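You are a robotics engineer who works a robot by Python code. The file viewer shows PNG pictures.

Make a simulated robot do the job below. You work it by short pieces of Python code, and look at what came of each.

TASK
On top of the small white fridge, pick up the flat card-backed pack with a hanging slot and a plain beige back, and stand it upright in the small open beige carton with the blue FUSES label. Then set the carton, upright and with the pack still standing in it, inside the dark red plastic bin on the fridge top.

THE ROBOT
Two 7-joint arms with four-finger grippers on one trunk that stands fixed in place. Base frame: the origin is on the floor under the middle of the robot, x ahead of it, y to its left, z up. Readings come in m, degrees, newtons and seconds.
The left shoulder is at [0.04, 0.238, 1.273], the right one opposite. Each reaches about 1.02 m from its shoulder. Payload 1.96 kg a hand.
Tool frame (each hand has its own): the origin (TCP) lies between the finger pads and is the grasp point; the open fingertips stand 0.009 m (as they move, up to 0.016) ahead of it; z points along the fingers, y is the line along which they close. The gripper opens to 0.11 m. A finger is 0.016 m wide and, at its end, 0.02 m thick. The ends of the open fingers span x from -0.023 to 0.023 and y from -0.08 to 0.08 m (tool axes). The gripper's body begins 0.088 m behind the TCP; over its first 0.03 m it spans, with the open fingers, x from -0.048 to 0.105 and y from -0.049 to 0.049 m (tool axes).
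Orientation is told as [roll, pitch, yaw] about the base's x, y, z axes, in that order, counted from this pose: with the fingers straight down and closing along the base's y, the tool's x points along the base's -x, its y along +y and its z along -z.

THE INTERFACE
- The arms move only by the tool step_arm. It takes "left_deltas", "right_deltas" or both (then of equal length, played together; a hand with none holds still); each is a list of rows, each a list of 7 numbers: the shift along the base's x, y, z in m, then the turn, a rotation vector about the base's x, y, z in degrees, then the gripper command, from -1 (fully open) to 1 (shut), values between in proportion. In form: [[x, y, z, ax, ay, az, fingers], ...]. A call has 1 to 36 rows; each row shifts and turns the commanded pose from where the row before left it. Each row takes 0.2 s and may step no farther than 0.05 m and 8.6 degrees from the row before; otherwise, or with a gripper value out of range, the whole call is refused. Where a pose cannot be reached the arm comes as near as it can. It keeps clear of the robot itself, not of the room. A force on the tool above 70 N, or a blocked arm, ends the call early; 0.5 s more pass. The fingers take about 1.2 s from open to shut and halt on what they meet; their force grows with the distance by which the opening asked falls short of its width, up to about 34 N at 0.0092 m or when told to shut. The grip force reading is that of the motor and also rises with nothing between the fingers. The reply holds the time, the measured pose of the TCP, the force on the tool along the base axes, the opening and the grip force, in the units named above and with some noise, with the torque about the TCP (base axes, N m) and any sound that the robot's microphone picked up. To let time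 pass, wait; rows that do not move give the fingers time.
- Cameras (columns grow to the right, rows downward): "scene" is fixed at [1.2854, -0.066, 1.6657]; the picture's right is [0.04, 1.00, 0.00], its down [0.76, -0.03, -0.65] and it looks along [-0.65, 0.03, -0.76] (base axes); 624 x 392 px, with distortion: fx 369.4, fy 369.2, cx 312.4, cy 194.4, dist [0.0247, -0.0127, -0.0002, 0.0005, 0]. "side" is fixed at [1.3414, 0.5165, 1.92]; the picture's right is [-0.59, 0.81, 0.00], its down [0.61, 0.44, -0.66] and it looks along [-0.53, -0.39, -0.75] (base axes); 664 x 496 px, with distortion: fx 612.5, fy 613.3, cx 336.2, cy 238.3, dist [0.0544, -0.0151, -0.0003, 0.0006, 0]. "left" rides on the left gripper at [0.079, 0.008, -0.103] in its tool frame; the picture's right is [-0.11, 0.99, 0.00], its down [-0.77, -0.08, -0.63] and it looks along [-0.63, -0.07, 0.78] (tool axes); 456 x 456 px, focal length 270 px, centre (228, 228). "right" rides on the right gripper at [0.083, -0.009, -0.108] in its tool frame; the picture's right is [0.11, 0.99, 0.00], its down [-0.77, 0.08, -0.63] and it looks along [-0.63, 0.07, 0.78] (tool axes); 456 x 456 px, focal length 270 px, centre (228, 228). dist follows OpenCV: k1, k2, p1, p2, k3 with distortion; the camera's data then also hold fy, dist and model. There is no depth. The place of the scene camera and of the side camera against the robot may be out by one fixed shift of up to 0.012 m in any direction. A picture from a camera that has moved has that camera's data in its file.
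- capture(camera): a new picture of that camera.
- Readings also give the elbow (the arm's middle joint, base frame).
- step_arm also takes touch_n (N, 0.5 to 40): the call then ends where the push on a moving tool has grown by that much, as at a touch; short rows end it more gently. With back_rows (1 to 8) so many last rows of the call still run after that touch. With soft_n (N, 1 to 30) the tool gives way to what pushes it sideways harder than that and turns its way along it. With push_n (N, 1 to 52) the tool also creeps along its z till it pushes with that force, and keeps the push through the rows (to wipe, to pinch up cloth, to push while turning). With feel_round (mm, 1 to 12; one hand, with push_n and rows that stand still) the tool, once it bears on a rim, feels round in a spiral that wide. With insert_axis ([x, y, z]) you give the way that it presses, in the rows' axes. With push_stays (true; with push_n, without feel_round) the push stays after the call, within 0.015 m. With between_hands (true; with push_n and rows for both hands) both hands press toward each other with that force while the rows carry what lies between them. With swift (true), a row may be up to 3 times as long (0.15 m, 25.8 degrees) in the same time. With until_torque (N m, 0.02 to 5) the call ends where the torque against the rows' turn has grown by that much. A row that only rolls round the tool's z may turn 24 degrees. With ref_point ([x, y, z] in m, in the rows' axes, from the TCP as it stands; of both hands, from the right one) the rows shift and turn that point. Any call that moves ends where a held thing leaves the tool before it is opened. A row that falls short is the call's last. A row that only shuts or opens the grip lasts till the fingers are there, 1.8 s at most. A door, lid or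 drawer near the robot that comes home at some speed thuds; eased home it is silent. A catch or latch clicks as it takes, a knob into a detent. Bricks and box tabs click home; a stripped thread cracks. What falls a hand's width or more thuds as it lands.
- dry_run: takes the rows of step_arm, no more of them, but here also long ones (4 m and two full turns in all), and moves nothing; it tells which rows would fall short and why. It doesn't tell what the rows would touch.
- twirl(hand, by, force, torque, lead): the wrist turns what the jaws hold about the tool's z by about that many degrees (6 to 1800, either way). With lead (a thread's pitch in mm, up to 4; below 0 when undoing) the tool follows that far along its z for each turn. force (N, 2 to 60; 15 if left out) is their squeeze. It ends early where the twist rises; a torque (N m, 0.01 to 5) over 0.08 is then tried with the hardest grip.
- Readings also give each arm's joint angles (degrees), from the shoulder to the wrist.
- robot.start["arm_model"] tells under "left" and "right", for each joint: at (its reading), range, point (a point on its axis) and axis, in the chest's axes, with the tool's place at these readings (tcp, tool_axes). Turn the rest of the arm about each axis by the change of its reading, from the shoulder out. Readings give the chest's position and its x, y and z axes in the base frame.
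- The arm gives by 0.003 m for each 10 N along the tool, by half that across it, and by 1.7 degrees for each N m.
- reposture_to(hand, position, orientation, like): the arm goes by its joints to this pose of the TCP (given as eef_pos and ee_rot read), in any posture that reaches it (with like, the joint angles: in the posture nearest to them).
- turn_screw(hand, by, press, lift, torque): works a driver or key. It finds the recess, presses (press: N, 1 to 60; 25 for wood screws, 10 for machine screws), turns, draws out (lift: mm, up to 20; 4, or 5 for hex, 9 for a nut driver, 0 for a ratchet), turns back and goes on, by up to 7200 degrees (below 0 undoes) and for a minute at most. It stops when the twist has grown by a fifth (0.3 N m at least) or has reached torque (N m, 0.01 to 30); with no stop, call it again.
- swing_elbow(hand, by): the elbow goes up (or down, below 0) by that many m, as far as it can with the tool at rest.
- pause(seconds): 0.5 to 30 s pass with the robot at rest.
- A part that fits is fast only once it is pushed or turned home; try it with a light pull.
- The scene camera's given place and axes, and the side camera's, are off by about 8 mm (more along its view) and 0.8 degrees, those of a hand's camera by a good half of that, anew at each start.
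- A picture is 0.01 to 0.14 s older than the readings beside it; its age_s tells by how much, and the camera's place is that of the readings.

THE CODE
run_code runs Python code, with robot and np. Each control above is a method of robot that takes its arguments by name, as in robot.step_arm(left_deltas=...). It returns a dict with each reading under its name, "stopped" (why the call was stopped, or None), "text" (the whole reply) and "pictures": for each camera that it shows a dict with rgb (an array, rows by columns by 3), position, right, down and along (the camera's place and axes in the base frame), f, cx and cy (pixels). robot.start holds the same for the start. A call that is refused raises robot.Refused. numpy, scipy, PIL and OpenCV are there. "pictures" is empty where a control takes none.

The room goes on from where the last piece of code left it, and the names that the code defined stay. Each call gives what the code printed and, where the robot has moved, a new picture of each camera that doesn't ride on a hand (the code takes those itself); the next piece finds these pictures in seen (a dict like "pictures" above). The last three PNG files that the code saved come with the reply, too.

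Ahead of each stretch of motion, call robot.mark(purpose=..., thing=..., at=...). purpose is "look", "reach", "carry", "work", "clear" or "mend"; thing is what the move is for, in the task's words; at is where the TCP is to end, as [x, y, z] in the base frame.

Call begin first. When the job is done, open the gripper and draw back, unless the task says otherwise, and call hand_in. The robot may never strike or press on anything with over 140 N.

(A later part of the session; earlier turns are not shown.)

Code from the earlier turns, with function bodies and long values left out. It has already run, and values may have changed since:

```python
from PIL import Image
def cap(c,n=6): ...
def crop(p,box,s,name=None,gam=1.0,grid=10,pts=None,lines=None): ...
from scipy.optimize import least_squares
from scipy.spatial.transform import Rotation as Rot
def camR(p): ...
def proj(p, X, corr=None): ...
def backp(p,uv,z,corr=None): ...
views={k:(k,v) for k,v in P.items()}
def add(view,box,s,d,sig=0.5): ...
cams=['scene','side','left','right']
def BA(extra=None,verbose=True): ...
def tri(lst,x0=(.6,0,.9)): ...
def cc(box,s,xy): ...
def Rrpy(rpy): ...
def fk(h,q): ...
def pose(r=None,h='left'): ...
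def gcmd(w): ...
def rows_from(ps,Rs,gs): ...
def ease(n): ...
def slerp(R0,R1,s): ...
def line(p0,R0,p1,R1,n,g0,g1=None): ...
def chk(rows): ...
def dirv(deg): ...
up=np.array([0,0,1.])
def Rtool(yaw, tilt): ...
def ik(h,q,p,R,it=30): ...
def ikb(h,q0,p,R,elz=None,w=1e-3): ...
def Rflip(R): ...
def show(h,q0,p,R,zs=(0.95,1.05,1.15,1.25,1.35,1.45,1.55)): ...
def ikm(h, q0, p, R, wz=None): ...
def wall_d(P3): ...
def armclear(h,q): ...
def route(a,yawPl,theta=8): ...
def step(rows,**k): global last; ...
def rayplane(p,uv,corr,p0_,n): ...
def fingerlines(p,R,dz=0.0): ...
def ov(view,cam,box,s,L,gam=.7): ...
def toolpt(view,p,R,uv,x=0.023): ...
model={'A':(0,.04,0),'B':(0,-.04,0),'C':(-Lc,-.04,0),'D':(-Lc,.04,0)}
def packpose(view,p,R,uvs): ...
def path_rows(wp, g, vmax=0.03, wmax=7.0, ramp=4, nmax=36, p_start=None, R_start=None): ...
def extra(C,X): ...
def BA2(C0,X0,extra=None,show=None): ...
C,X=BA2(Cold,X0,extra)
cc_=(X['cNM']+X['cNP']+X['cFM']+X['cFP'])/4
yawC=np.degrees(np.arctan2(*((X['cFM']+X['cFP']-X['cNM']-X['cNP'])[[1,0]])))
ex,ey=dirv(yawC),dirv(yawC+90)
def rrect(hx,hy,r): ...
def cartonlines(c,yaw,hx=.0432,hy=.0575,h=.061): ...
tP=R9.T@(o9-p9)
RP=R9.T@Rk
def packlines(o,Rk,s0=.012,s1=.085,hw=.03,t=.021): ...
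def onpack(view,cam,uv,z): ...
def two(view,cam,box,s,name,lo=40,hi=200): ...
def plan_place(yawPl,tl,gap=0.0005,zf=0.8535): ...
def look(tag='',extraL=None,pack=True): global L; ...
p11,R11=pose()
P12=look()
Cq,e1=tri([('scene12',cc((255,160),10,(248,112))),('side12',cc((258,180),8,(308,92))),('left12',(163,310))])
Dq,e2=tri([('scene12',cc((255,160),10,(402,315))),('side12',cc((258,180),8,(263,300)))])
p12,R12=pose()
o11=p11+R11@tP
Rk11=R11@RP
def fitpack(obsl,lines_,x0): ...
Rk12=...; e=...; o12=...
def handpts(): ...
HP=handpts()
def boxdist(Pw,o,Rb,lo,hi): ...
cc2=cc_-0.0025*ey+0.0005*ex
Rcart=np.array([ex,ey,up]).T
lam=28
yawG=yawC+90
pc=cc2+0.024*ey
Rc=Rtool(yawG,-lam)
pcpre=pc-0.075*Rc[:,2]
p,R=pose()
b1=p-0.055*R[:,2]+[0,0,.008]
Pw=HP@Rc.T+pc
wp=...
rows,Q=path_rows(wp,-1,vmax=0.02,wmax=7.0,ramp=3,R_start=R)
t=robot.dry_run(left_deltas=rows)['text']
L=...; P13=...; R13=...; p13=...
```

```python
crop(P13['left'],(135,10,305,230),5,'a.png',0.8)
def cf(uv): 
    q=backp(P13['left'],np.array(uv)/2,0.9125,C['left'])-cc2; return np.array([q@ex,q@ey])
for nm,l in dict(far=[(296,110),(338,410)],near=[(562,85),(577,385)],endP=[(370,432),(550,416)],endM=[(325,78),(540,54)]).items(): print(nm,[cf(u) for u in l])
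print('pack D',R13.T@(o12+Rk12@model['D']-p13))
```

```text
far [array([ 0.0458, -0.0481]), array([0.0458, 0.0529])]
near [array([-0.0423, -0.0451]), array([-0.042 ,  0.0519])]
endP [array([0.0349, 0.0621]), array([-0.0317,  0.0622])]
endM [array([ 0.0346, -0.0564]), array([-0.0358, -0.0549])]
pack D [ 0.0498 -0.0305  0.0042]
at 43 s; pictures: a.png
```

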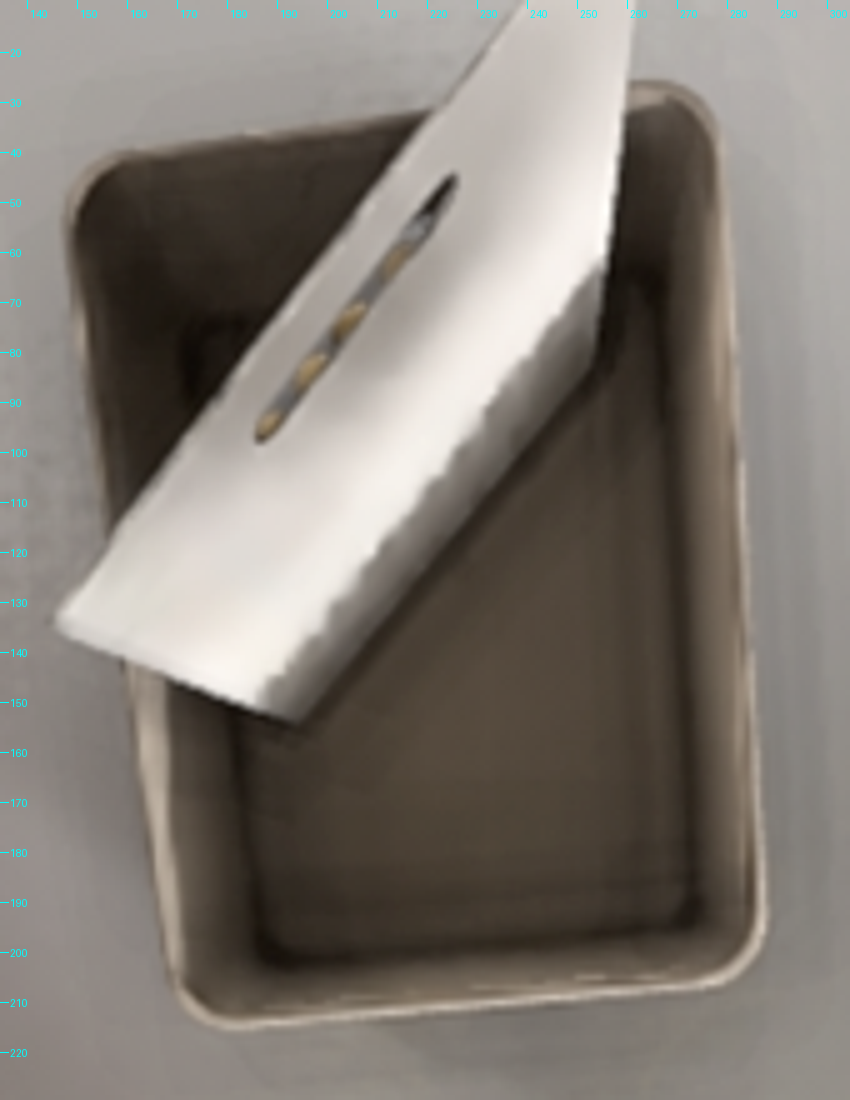

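```python
cc3=cc2+0.0017*ex+0.003*ey
pc=cc3+0.024*ey; pc[2]=0.8995
p,R=pose()
s1=ease(8); lat=((pc-p)@ex)*ex
ps=[p+lat*min(1,k/0.5)+(pc-p-lat)*k for k in s1]; Rs=[slerp(R,Rc,k) for k in s1]
rows=rows_from(ps,Rs,[-1]*len(ps)); print(chk(rows),pc)
robot.mark(purpose='reach',thing='beige FUSES carton',at=[float(v) for v in pc])
r=step(rows)
def look2(Ls,bs=(255,150,340,235),bd=(258,175,358,280)):
    global L
    V={c:cap(c,4) for c in cams}; L=Ls
    two(V['scene'],'scene',bs,int(850/(bs[2]-bs[0])),'a.png',10,220)
    two(V['side'],'side',bd,int(850/(bd[2]-bd[0])),'b.png',10,220)
    i1=crop(V['left'],(0,0,456,456),2,None,.9,grid=20,lines=[proj(V['left'],l,C['left'])-.5 for l in L]); i2=ov(V['right'],'right',(250,140,402,292),6,L)
    im=Image.new('RGB',(1824,912)); im.paste(i1,(0,0)); im.paste(i2,(912,0)); im.save('c.png')
    return V
L0=packlines(o12,Rk12)[:1]+cartonlines(cc3,yawC,.044,.059)[:1]
P14=look2(L0)
```

```text
(8, np.float64(0.014), np.float64(0.03)) [ 0.6541 -0.0697  0.8995]
stopped None t 44.9 pos [0.6546, -0.0685, 0.8975] rot [0.0, 28.0, 77.4] F [0.8, -0.2, 0.0] T [0.03, 0.0, -0.01] w 0.1102 grip 0.1 q [62.5, 9.6, -65.4, 67.8, -128.6, 94.3, -81.5] elb [0.4378, 0.2813, 1.0799]
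at 45 s; pictures: scene, side, a.png, b.png, c.png
```

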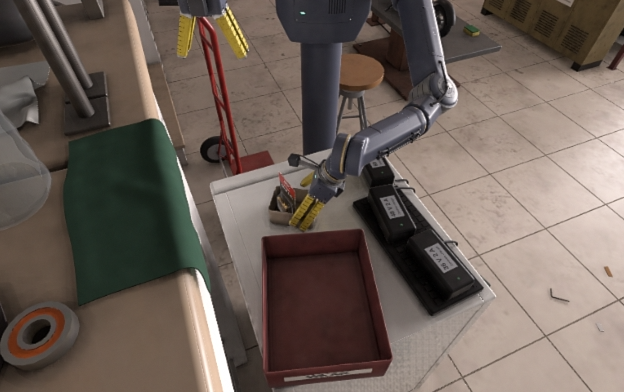

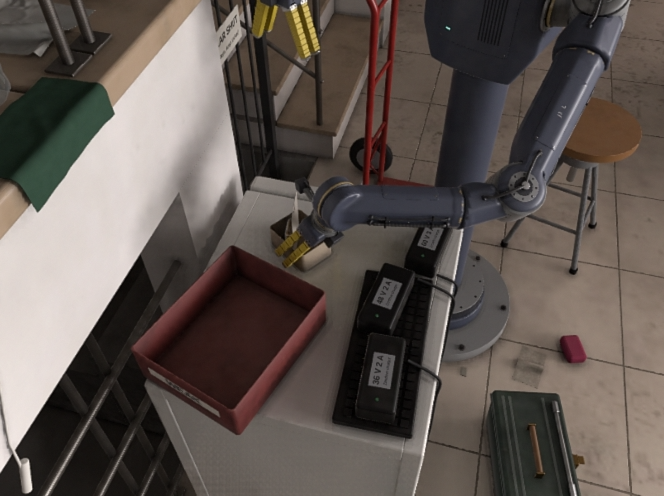

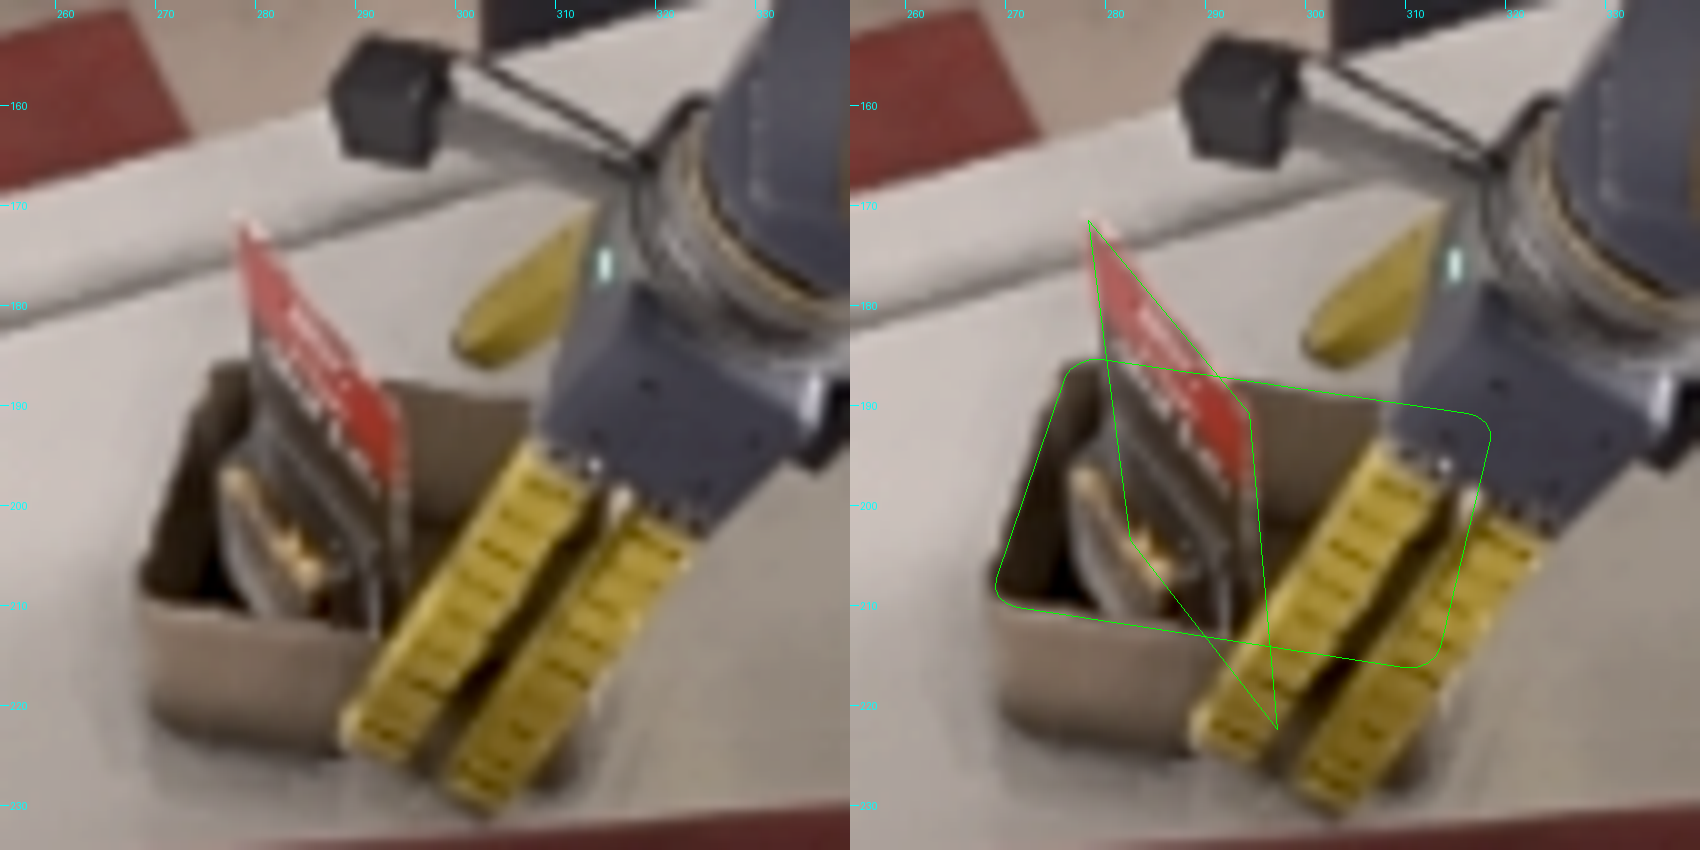

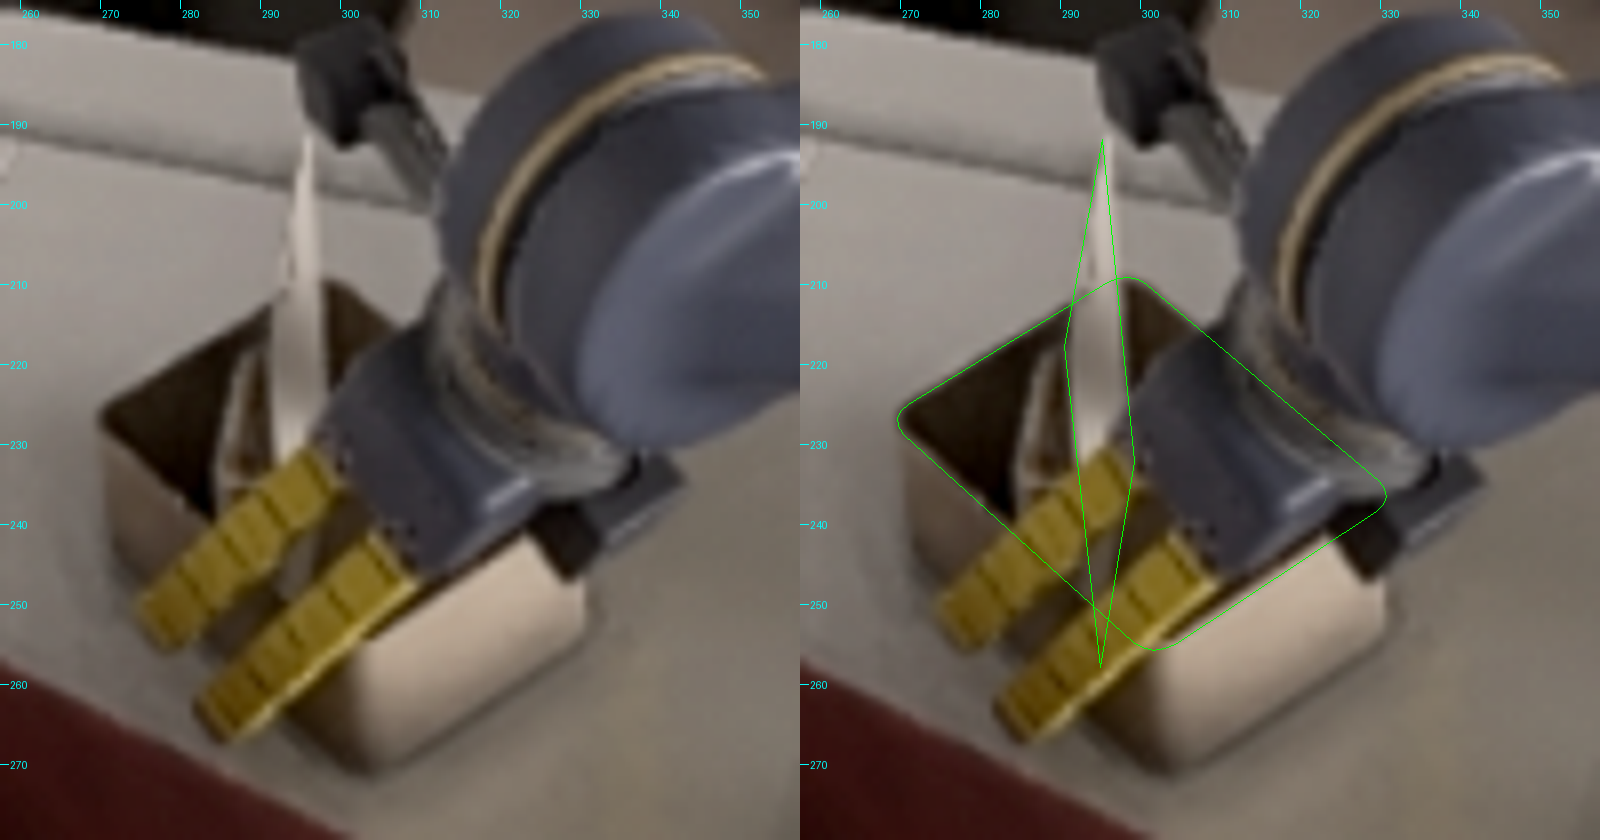

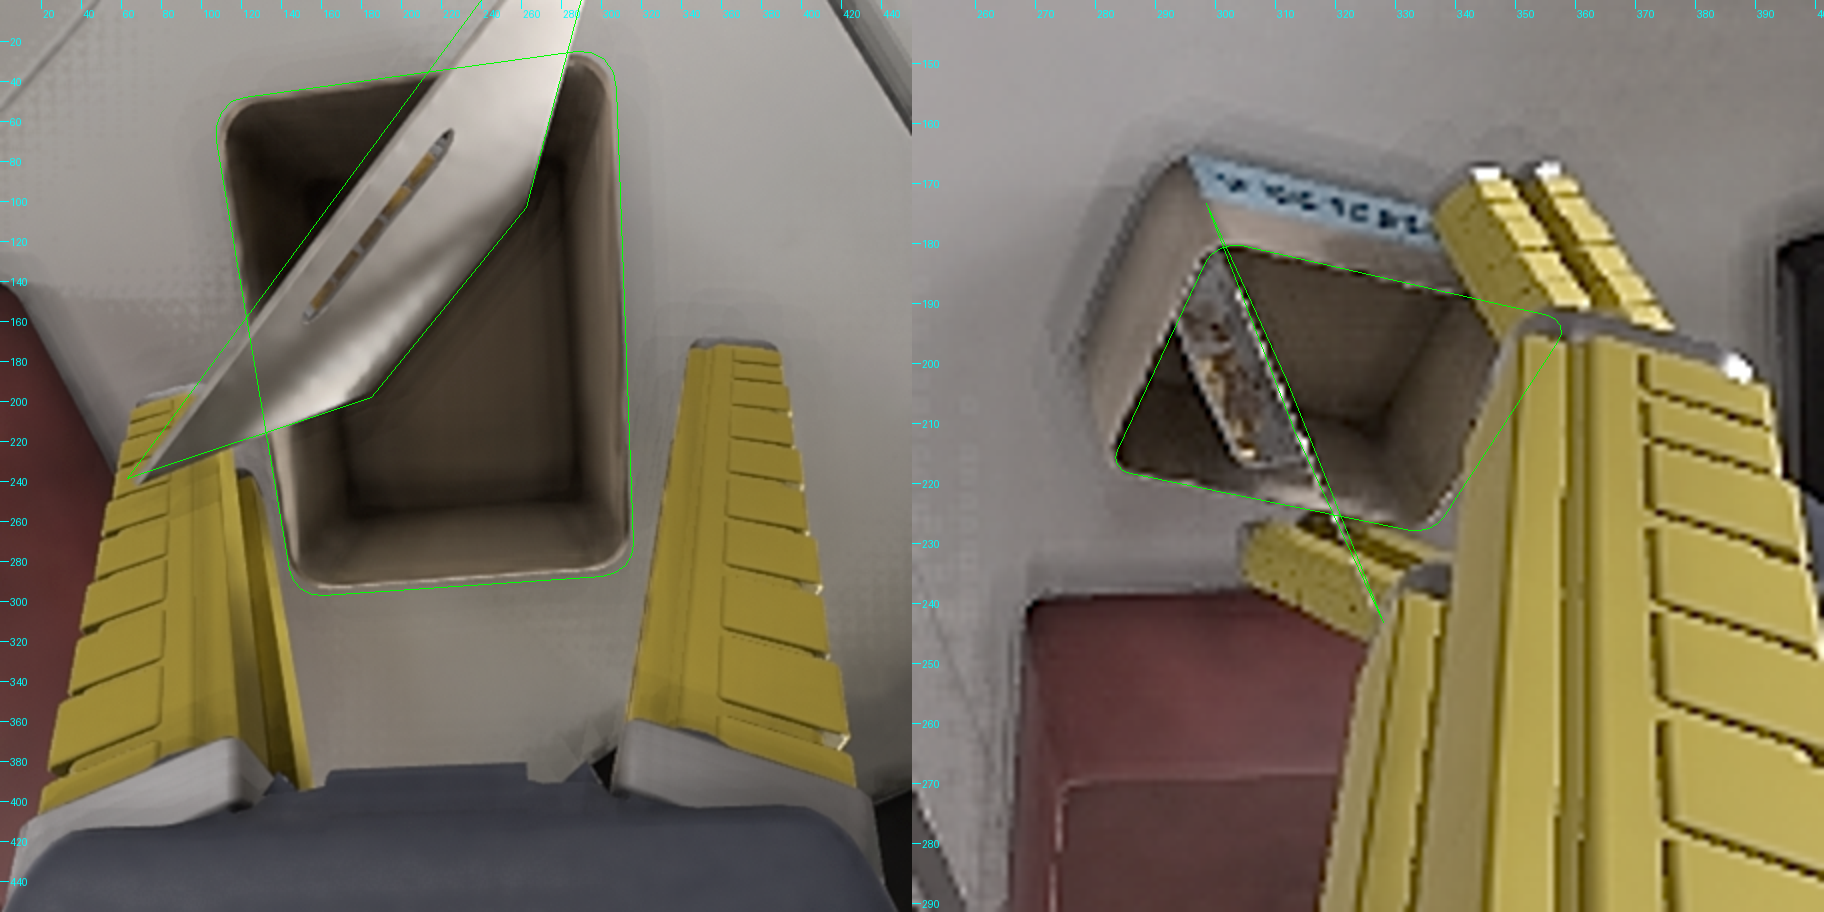

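```python
gC=gcmd(0.084)
rows=[[0,0,0,0,0,0,gcmd(w)] for w in (0.103,0.098,0.094,0.0905,0.087,0.084,0.084)]
r=step(rows)
P15=look2(L0)
```

```text
stopped None t 47.9 pos [0.6545, -0.0703, 0.8977] rot [0.0, 28.0, 77.2] F [0.0, -0.3, 0.2] T [0.0, -0.01, 0.0] w 0.0923 grip 22.5 q [62.5, 9.5, -65.5, 67.6, -128.6, 94.2, -81.6] elb [0.4382, 0.28, 1.0819]
at 48 s; pictures: scene, side, a.png, b.png, c.png
```

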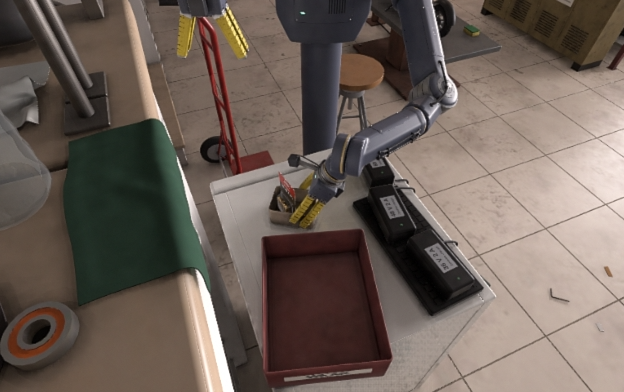

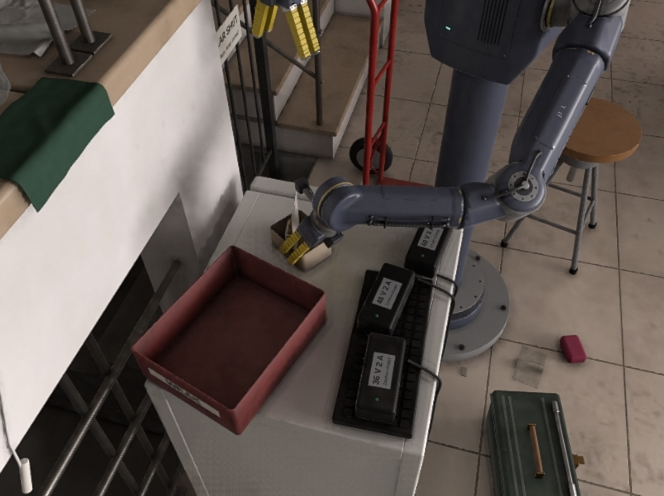

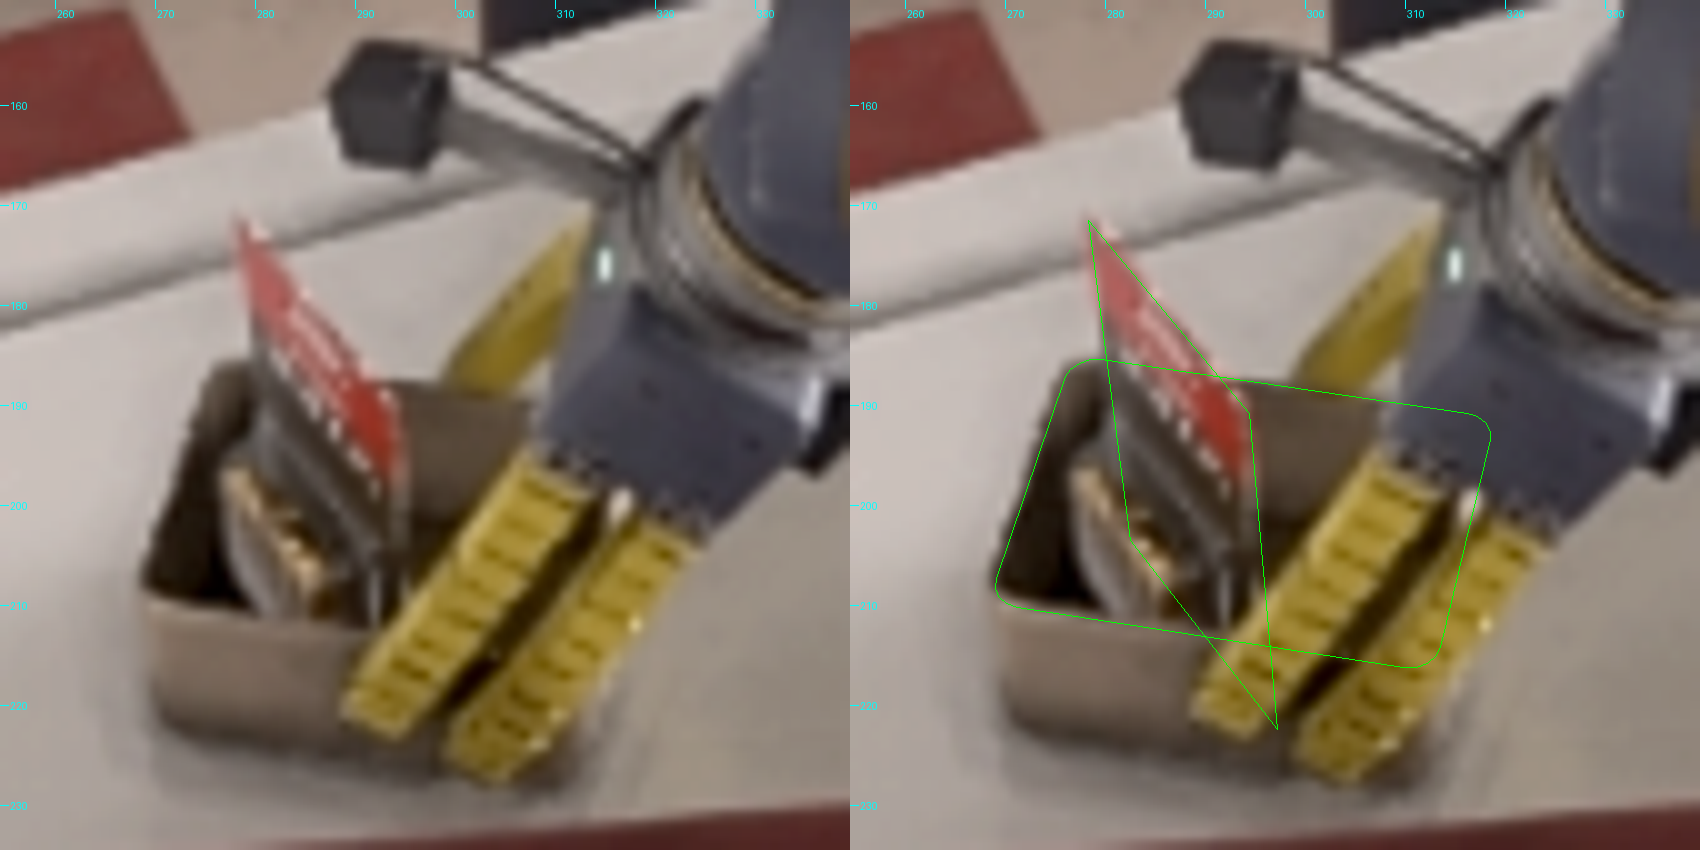

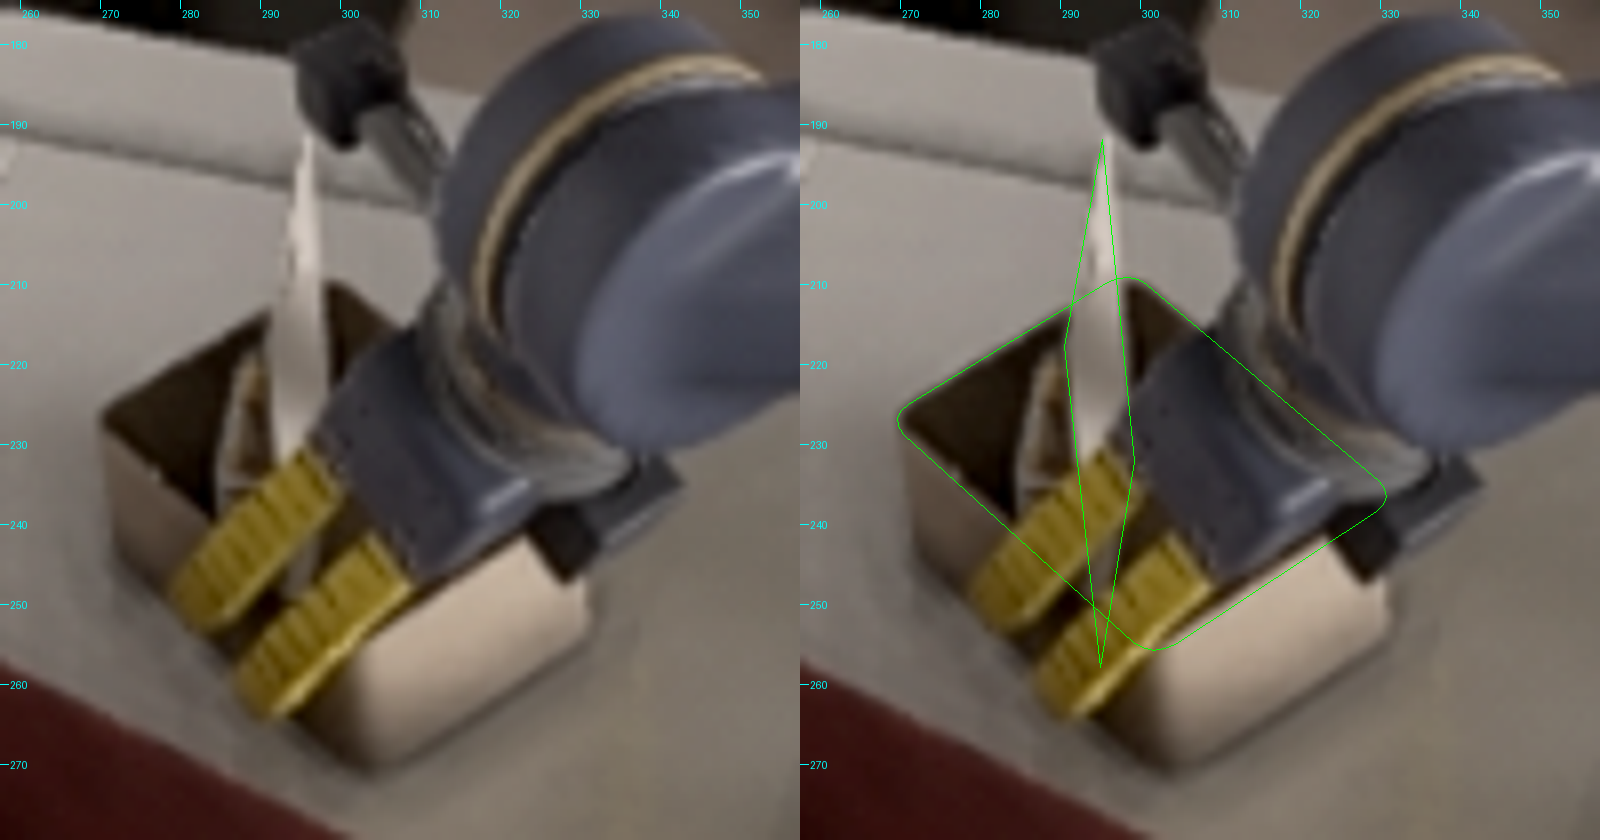

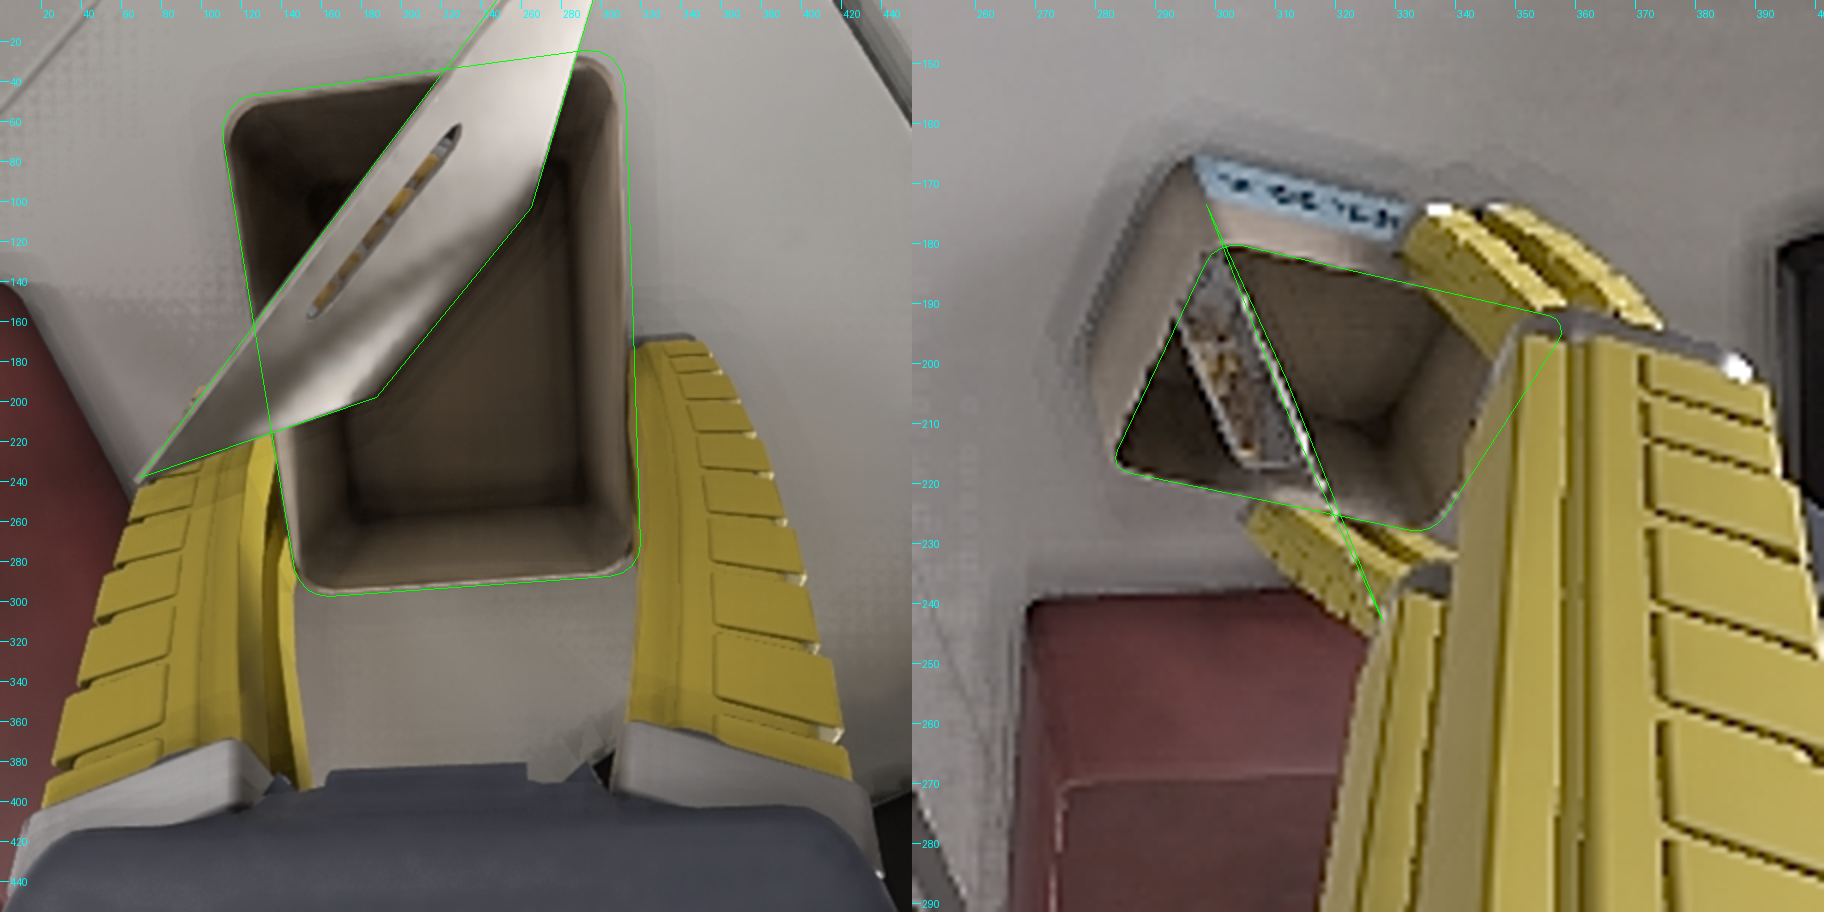

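```python
p15,R15=pose()
robot.mark(purpose='carry',thing='beige FUSES carton with the pack',at=[float(v) for v in p15+[0,0,.01]])
r=step(line(p15,R15,p15+[0,0,0.010],R15,4,gC))
P16={c:cap(c,4) for c in cams}
im=Image.new('RGB',(1824,912)); im.paste(crop(P15['left'],(50,0,354,304),3,None,0.9,grid=20),(0,0)); im.paste(crop(P16['left'],(50,0,354,304),3,None,0.9,grid=20),(912,0)); im.save('a.png')
im=Image.new('RGB',(1700,850)); im.paste(crop(P15['scene'],(255,150,340,235),10,None,0.8),(0,0)); im.paste(crop(P16['scene'],(255,150,340,235),10,None,0.8),(850,0)); im.save('b.png')
im=Image.new('RGB',(1700,850)); im.paste(crop(P15['right'],(272,155,357,240),10,None,0.8),(0,0)); im.paste(crop(P16['right'],(272,155,357,240),10,None,0.8),(850,0)); im.save('c.png')
```

```text
stopped None t 48.9 pos [0.6531, -0.07, 0.9083] rot [0.1, 27.9, 77.4] F [0.0, 1.1, -0.9] T [0.03, 0.0, 0.01] w 0.0923 grip 22.6 q [63.2, 9.8, -65.6, 68.7, -128.5, 94.9, -80.8] elb [0.4393, 0.2842, 1.0861]
at 49 s; pictures: scene, side, a.png, b.png, c.png
```

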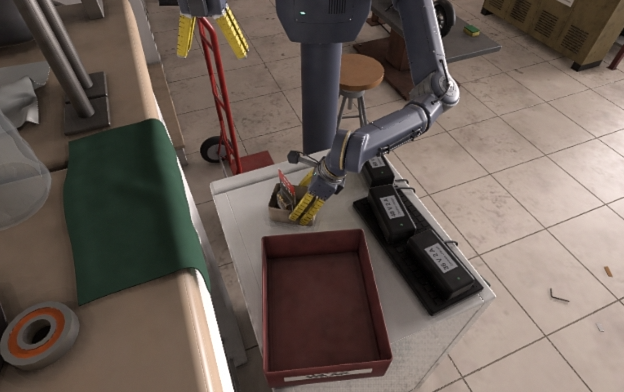

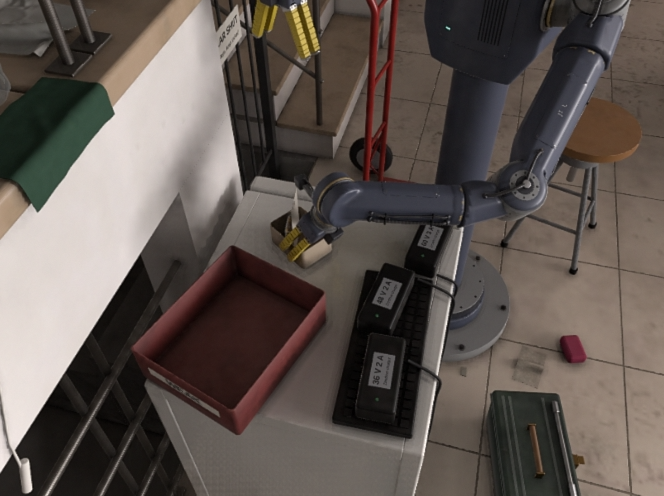

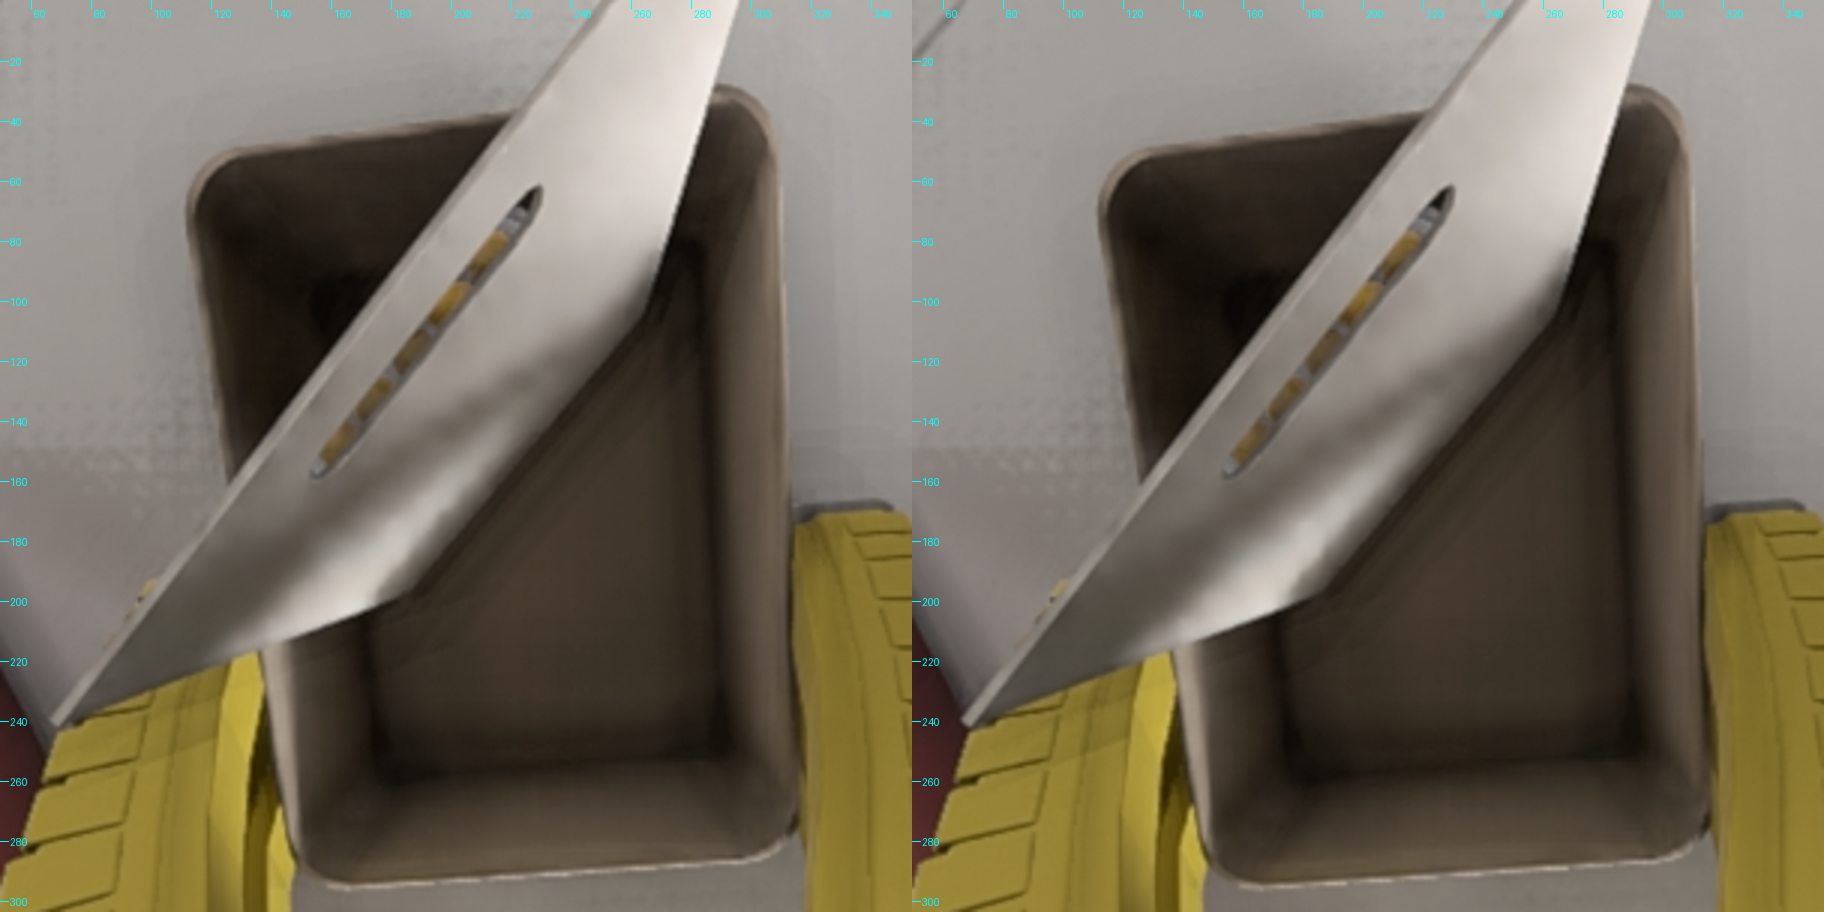

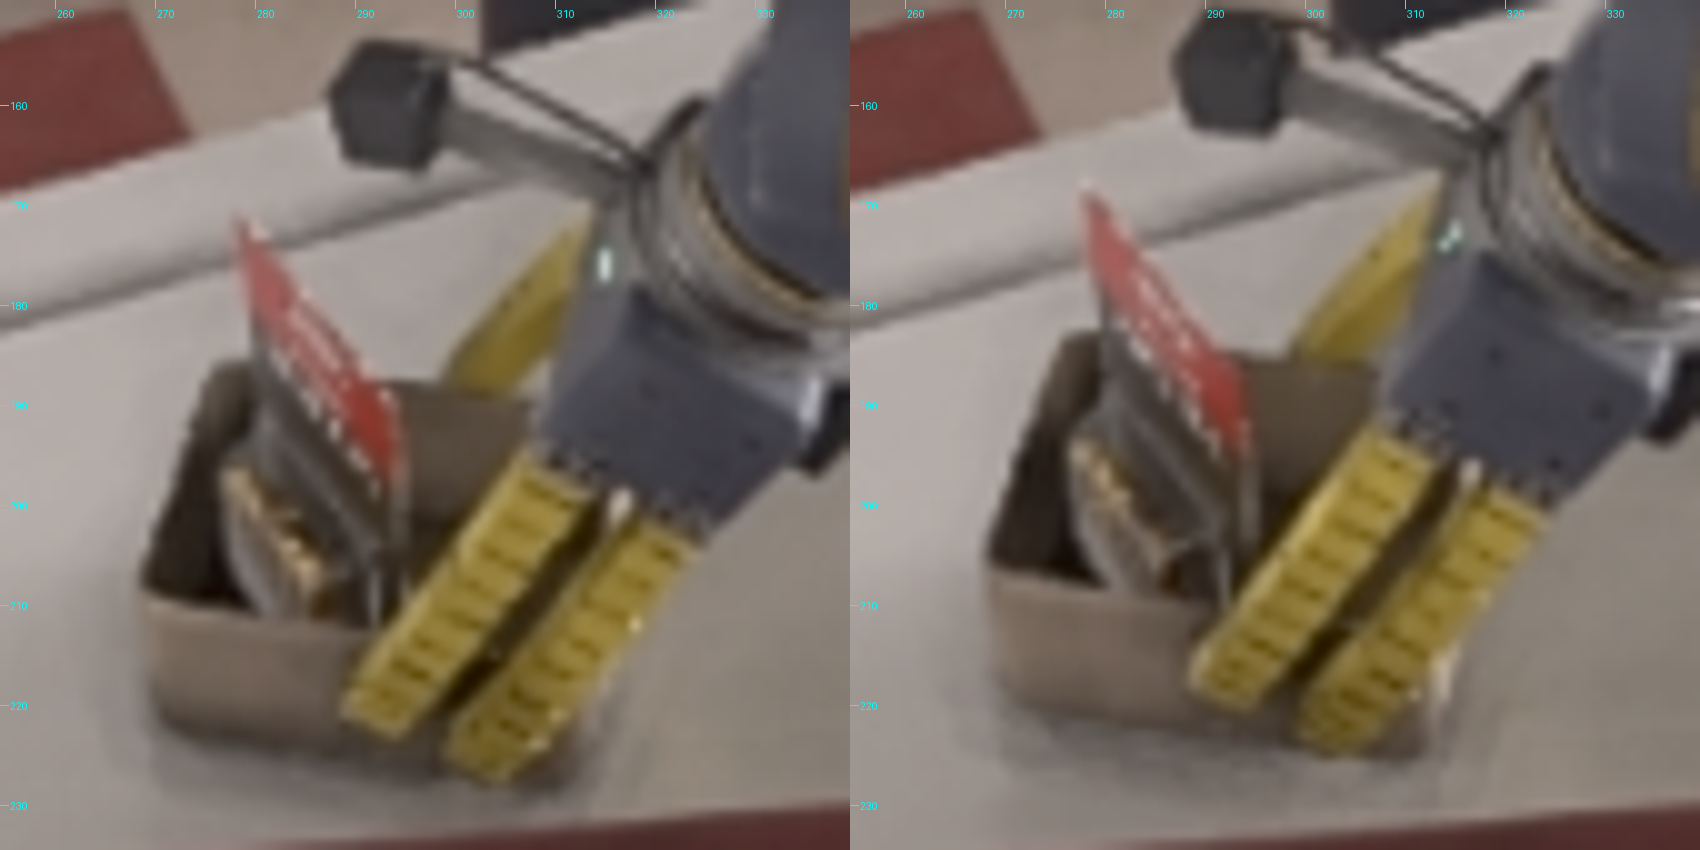

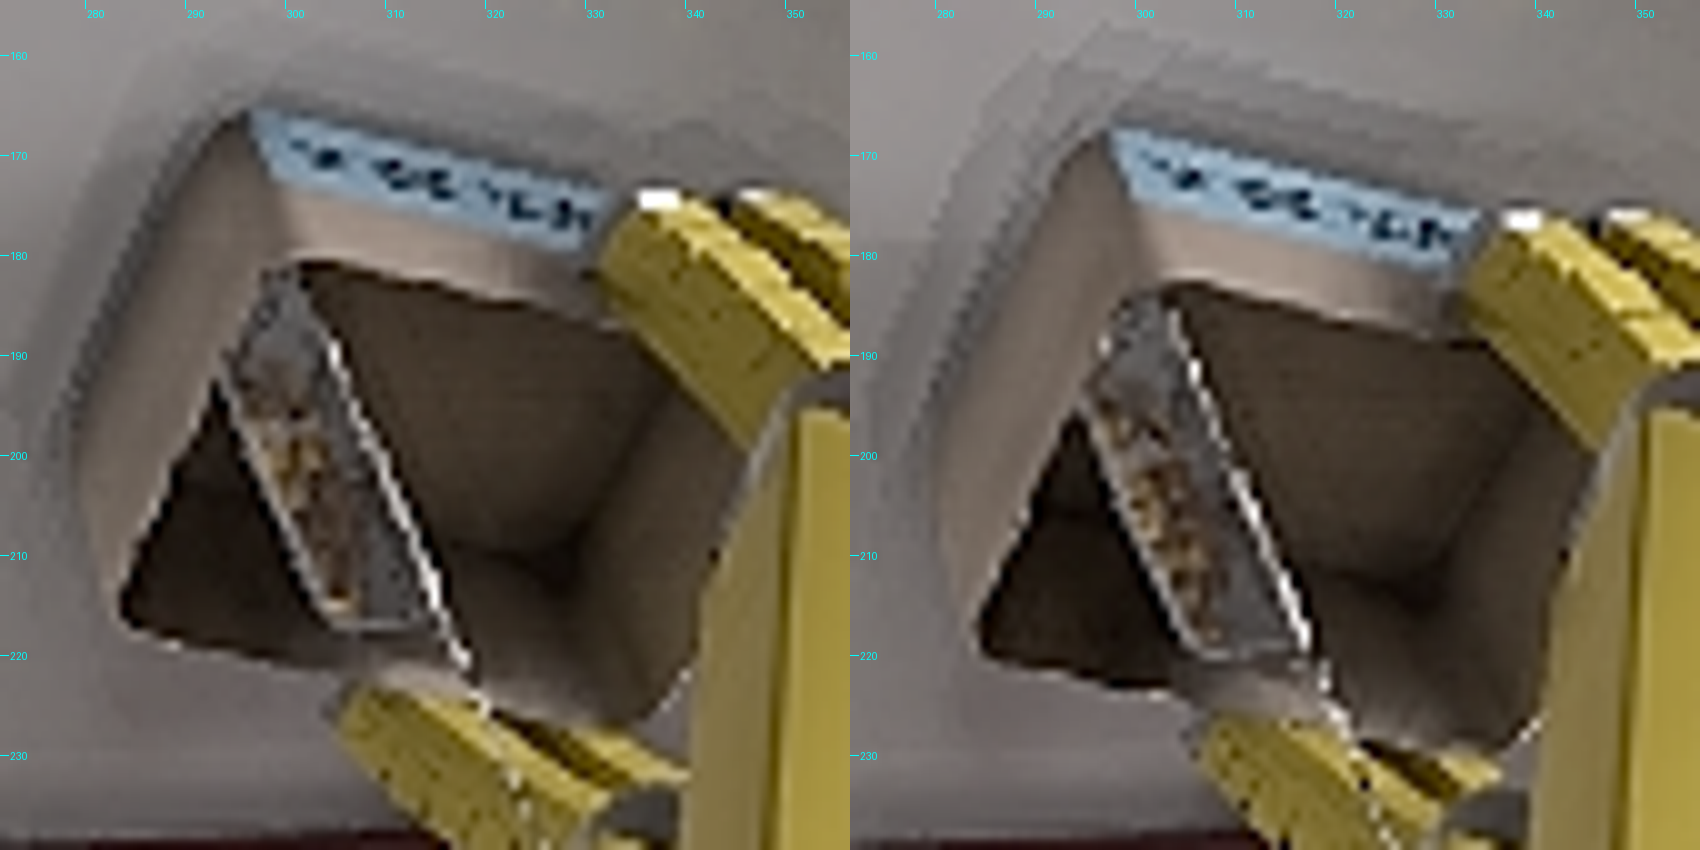

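```python
p16,R16=pose()
bc=(X['bNM']+X['bNP']+X['bFM']+X['bFP'])/4
yawB=np.degrees(np.arctan2(*((X['bFM']+X['bFP']-X['bNM']-X['bNP'])[[1,0]]))); bx,by=dirv(yawB),dirv(yawB+90)
hx=np.linalg.norm(X['bFM']+X['bFP']-X['bNM']-X['bNP'])/4; hy=np.linalg.norm(X['bNP']+X['bFP']-X['bNM']-X['bFM'])/4
print(bc,yawB,hx,hy)
Rbin=np.array([bx,by,up]).T
def bindist(Pw):
    w=.003
    return min(boxdist(Pw,bc,Rbin,lo,hi) for lo,hi in [([-hx-w,-hy,-.1],[-hx+w,hy,0]),([hx-w,-hy,-.1],[hx+w,hy,0]),([-hx,-hy-w,-.1],[hx,-hy+w,0]),([-hx,hy-w,-.1],[hx,hy+w,0])])
q=rrect(.044,.059,.008); q=np.vstack([q[:-1]+(q[1:]-q[:-1])*k for k in np.linspace(0,1,8)])
CT=np.vstack([cc3+q[:,:1]*ex+q[:,1:]*ey-[0,0,h] for h in (0,.03,.061)]); CT=(CT-p15)@R15
yb=180+yawB
pbin=bc+(-hx+0.072)*bx+0.012*by; pbin[2]=p15[2]+0.003; print(pbin)
y0,t0=77.35,-27.95
wp=[[*p16,y0,t0],[p16[0]+.004,p16[1]+.001,0.972,y0+6,t0],[.70,-.06,1.018,112,t0],[.79,-.042,1.022,156,t0],[pbin[0],pbin[1],1.012,yb,t0]]
rows,Q=path_rows(wp,gC,vmax=0.016,wmax=5.5,ramp=5,R_start=R16); print(chk(rows))
a_=np.array(rows)[:,:3]; print('max acc',np.abs(np.diff(np.vstack([[0,0,0],a_,[0,0,0]]),axis=0)).max()/0.04)
print([round(float(bindist(np.vstack([HP,CT])@Rtool(q[3],q[4]).T+q[:3])),3) for q in Q])
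print([round(float(bindist(np.vstack([HP,CT])@Rtool(yb,t0).T+[pbin[0],pbin[1],z])),3) for z in np.linspace(1.012,pbin[2]-.003,10)])
t=robot.dry_run(left_deltas=rows)['text']; print(t)
co=[*Q[::2],Q[-1],[*(pbin+[0,0,.05]),yb,t0],[*(pbin-[0,0,.006]),yb,t0]]
t2=robot.dry_run(left_deltas=rows_from([np.array(q[:3]) for q in co],[Rtool(q[3],q[4]) for q in co],[gC]*len(co)))['text']; print(t2)
```

```text
[ 0.9267 -0.0368  0.9507] 4.08309188239125 0.14583610968040547 0.11742492256741388
[ 0.8522 -0.0301  0.9007]
(33, np.float64(0.0145), np.float64(4.57))
max acc 0.09555396924909587
[0.045, 0.045, 0.045, 0.045, 0.044, 0.043, 0.042, 0.041, 0.04, 0.041, 0.043, 0.046, 0.039, 0.03, 0.024, 0.022, 0.023, 0.023, 0.024, 0.024, 0.025, 0.025, 0.025, 0.025, 0.025, 0.025, 0.024, 0.022, 0.021, 0.024, 0.029, 0.034, 0.036, 0.037]
[0.037, 0.033, 0.029, 0.023, 0.022, 0.022, 0.022, 0.022, 0.014, 0.007]
every row is in reach
every row is in reach
at 49 s; pictures: scene, side
```

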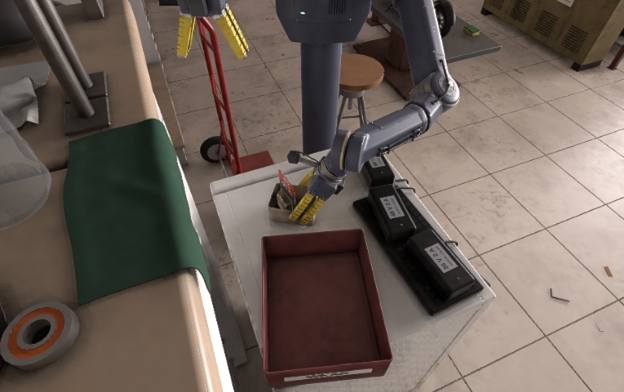

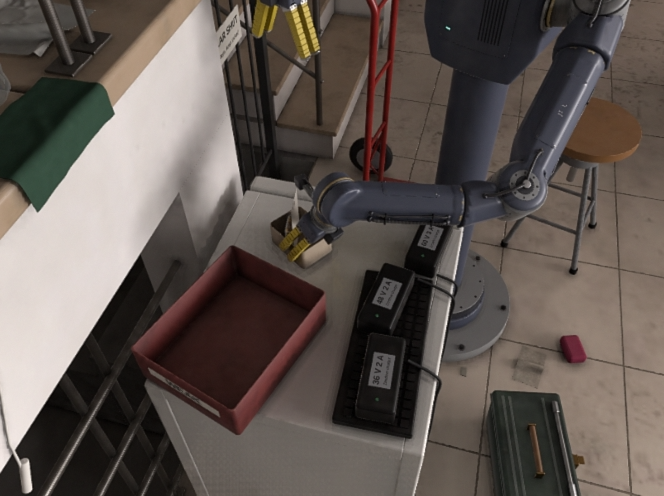

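```python
robot.mark(purpose='carry',thing='beige FUSES carton with the pack',at=[float(v) for v in pbin])
r=step(rows)
p17,R17=pose()
def moved(Ls,p,R): return [((l-p15)@R15)@R.T+p for l in Ls]
binL=[np.array([X[k] for k in ['bNM','bNP','bFP','bFM','bNM']])]
P17=look2(moved(L0,p17,R17)+binL,(255,190,395,330),(170,215,340,385))
```

```text
stopped None t 56.0 pos [0.8527, -0.0296, 1.0139] rot [-0.4, 27.8, -176.0] F [-0.5, -0.1, -1.5] T [-0.01, 0.06, 0.0] w 0.0923 grip 22.6 q [84.3, -3.7, -86.9, 40.6, -142.3, 83.0, 28.7] elb [0.477, 0.1783, 1.2322]
at 56 s; pictures: scene, side, a.png, b.png, c.png
```

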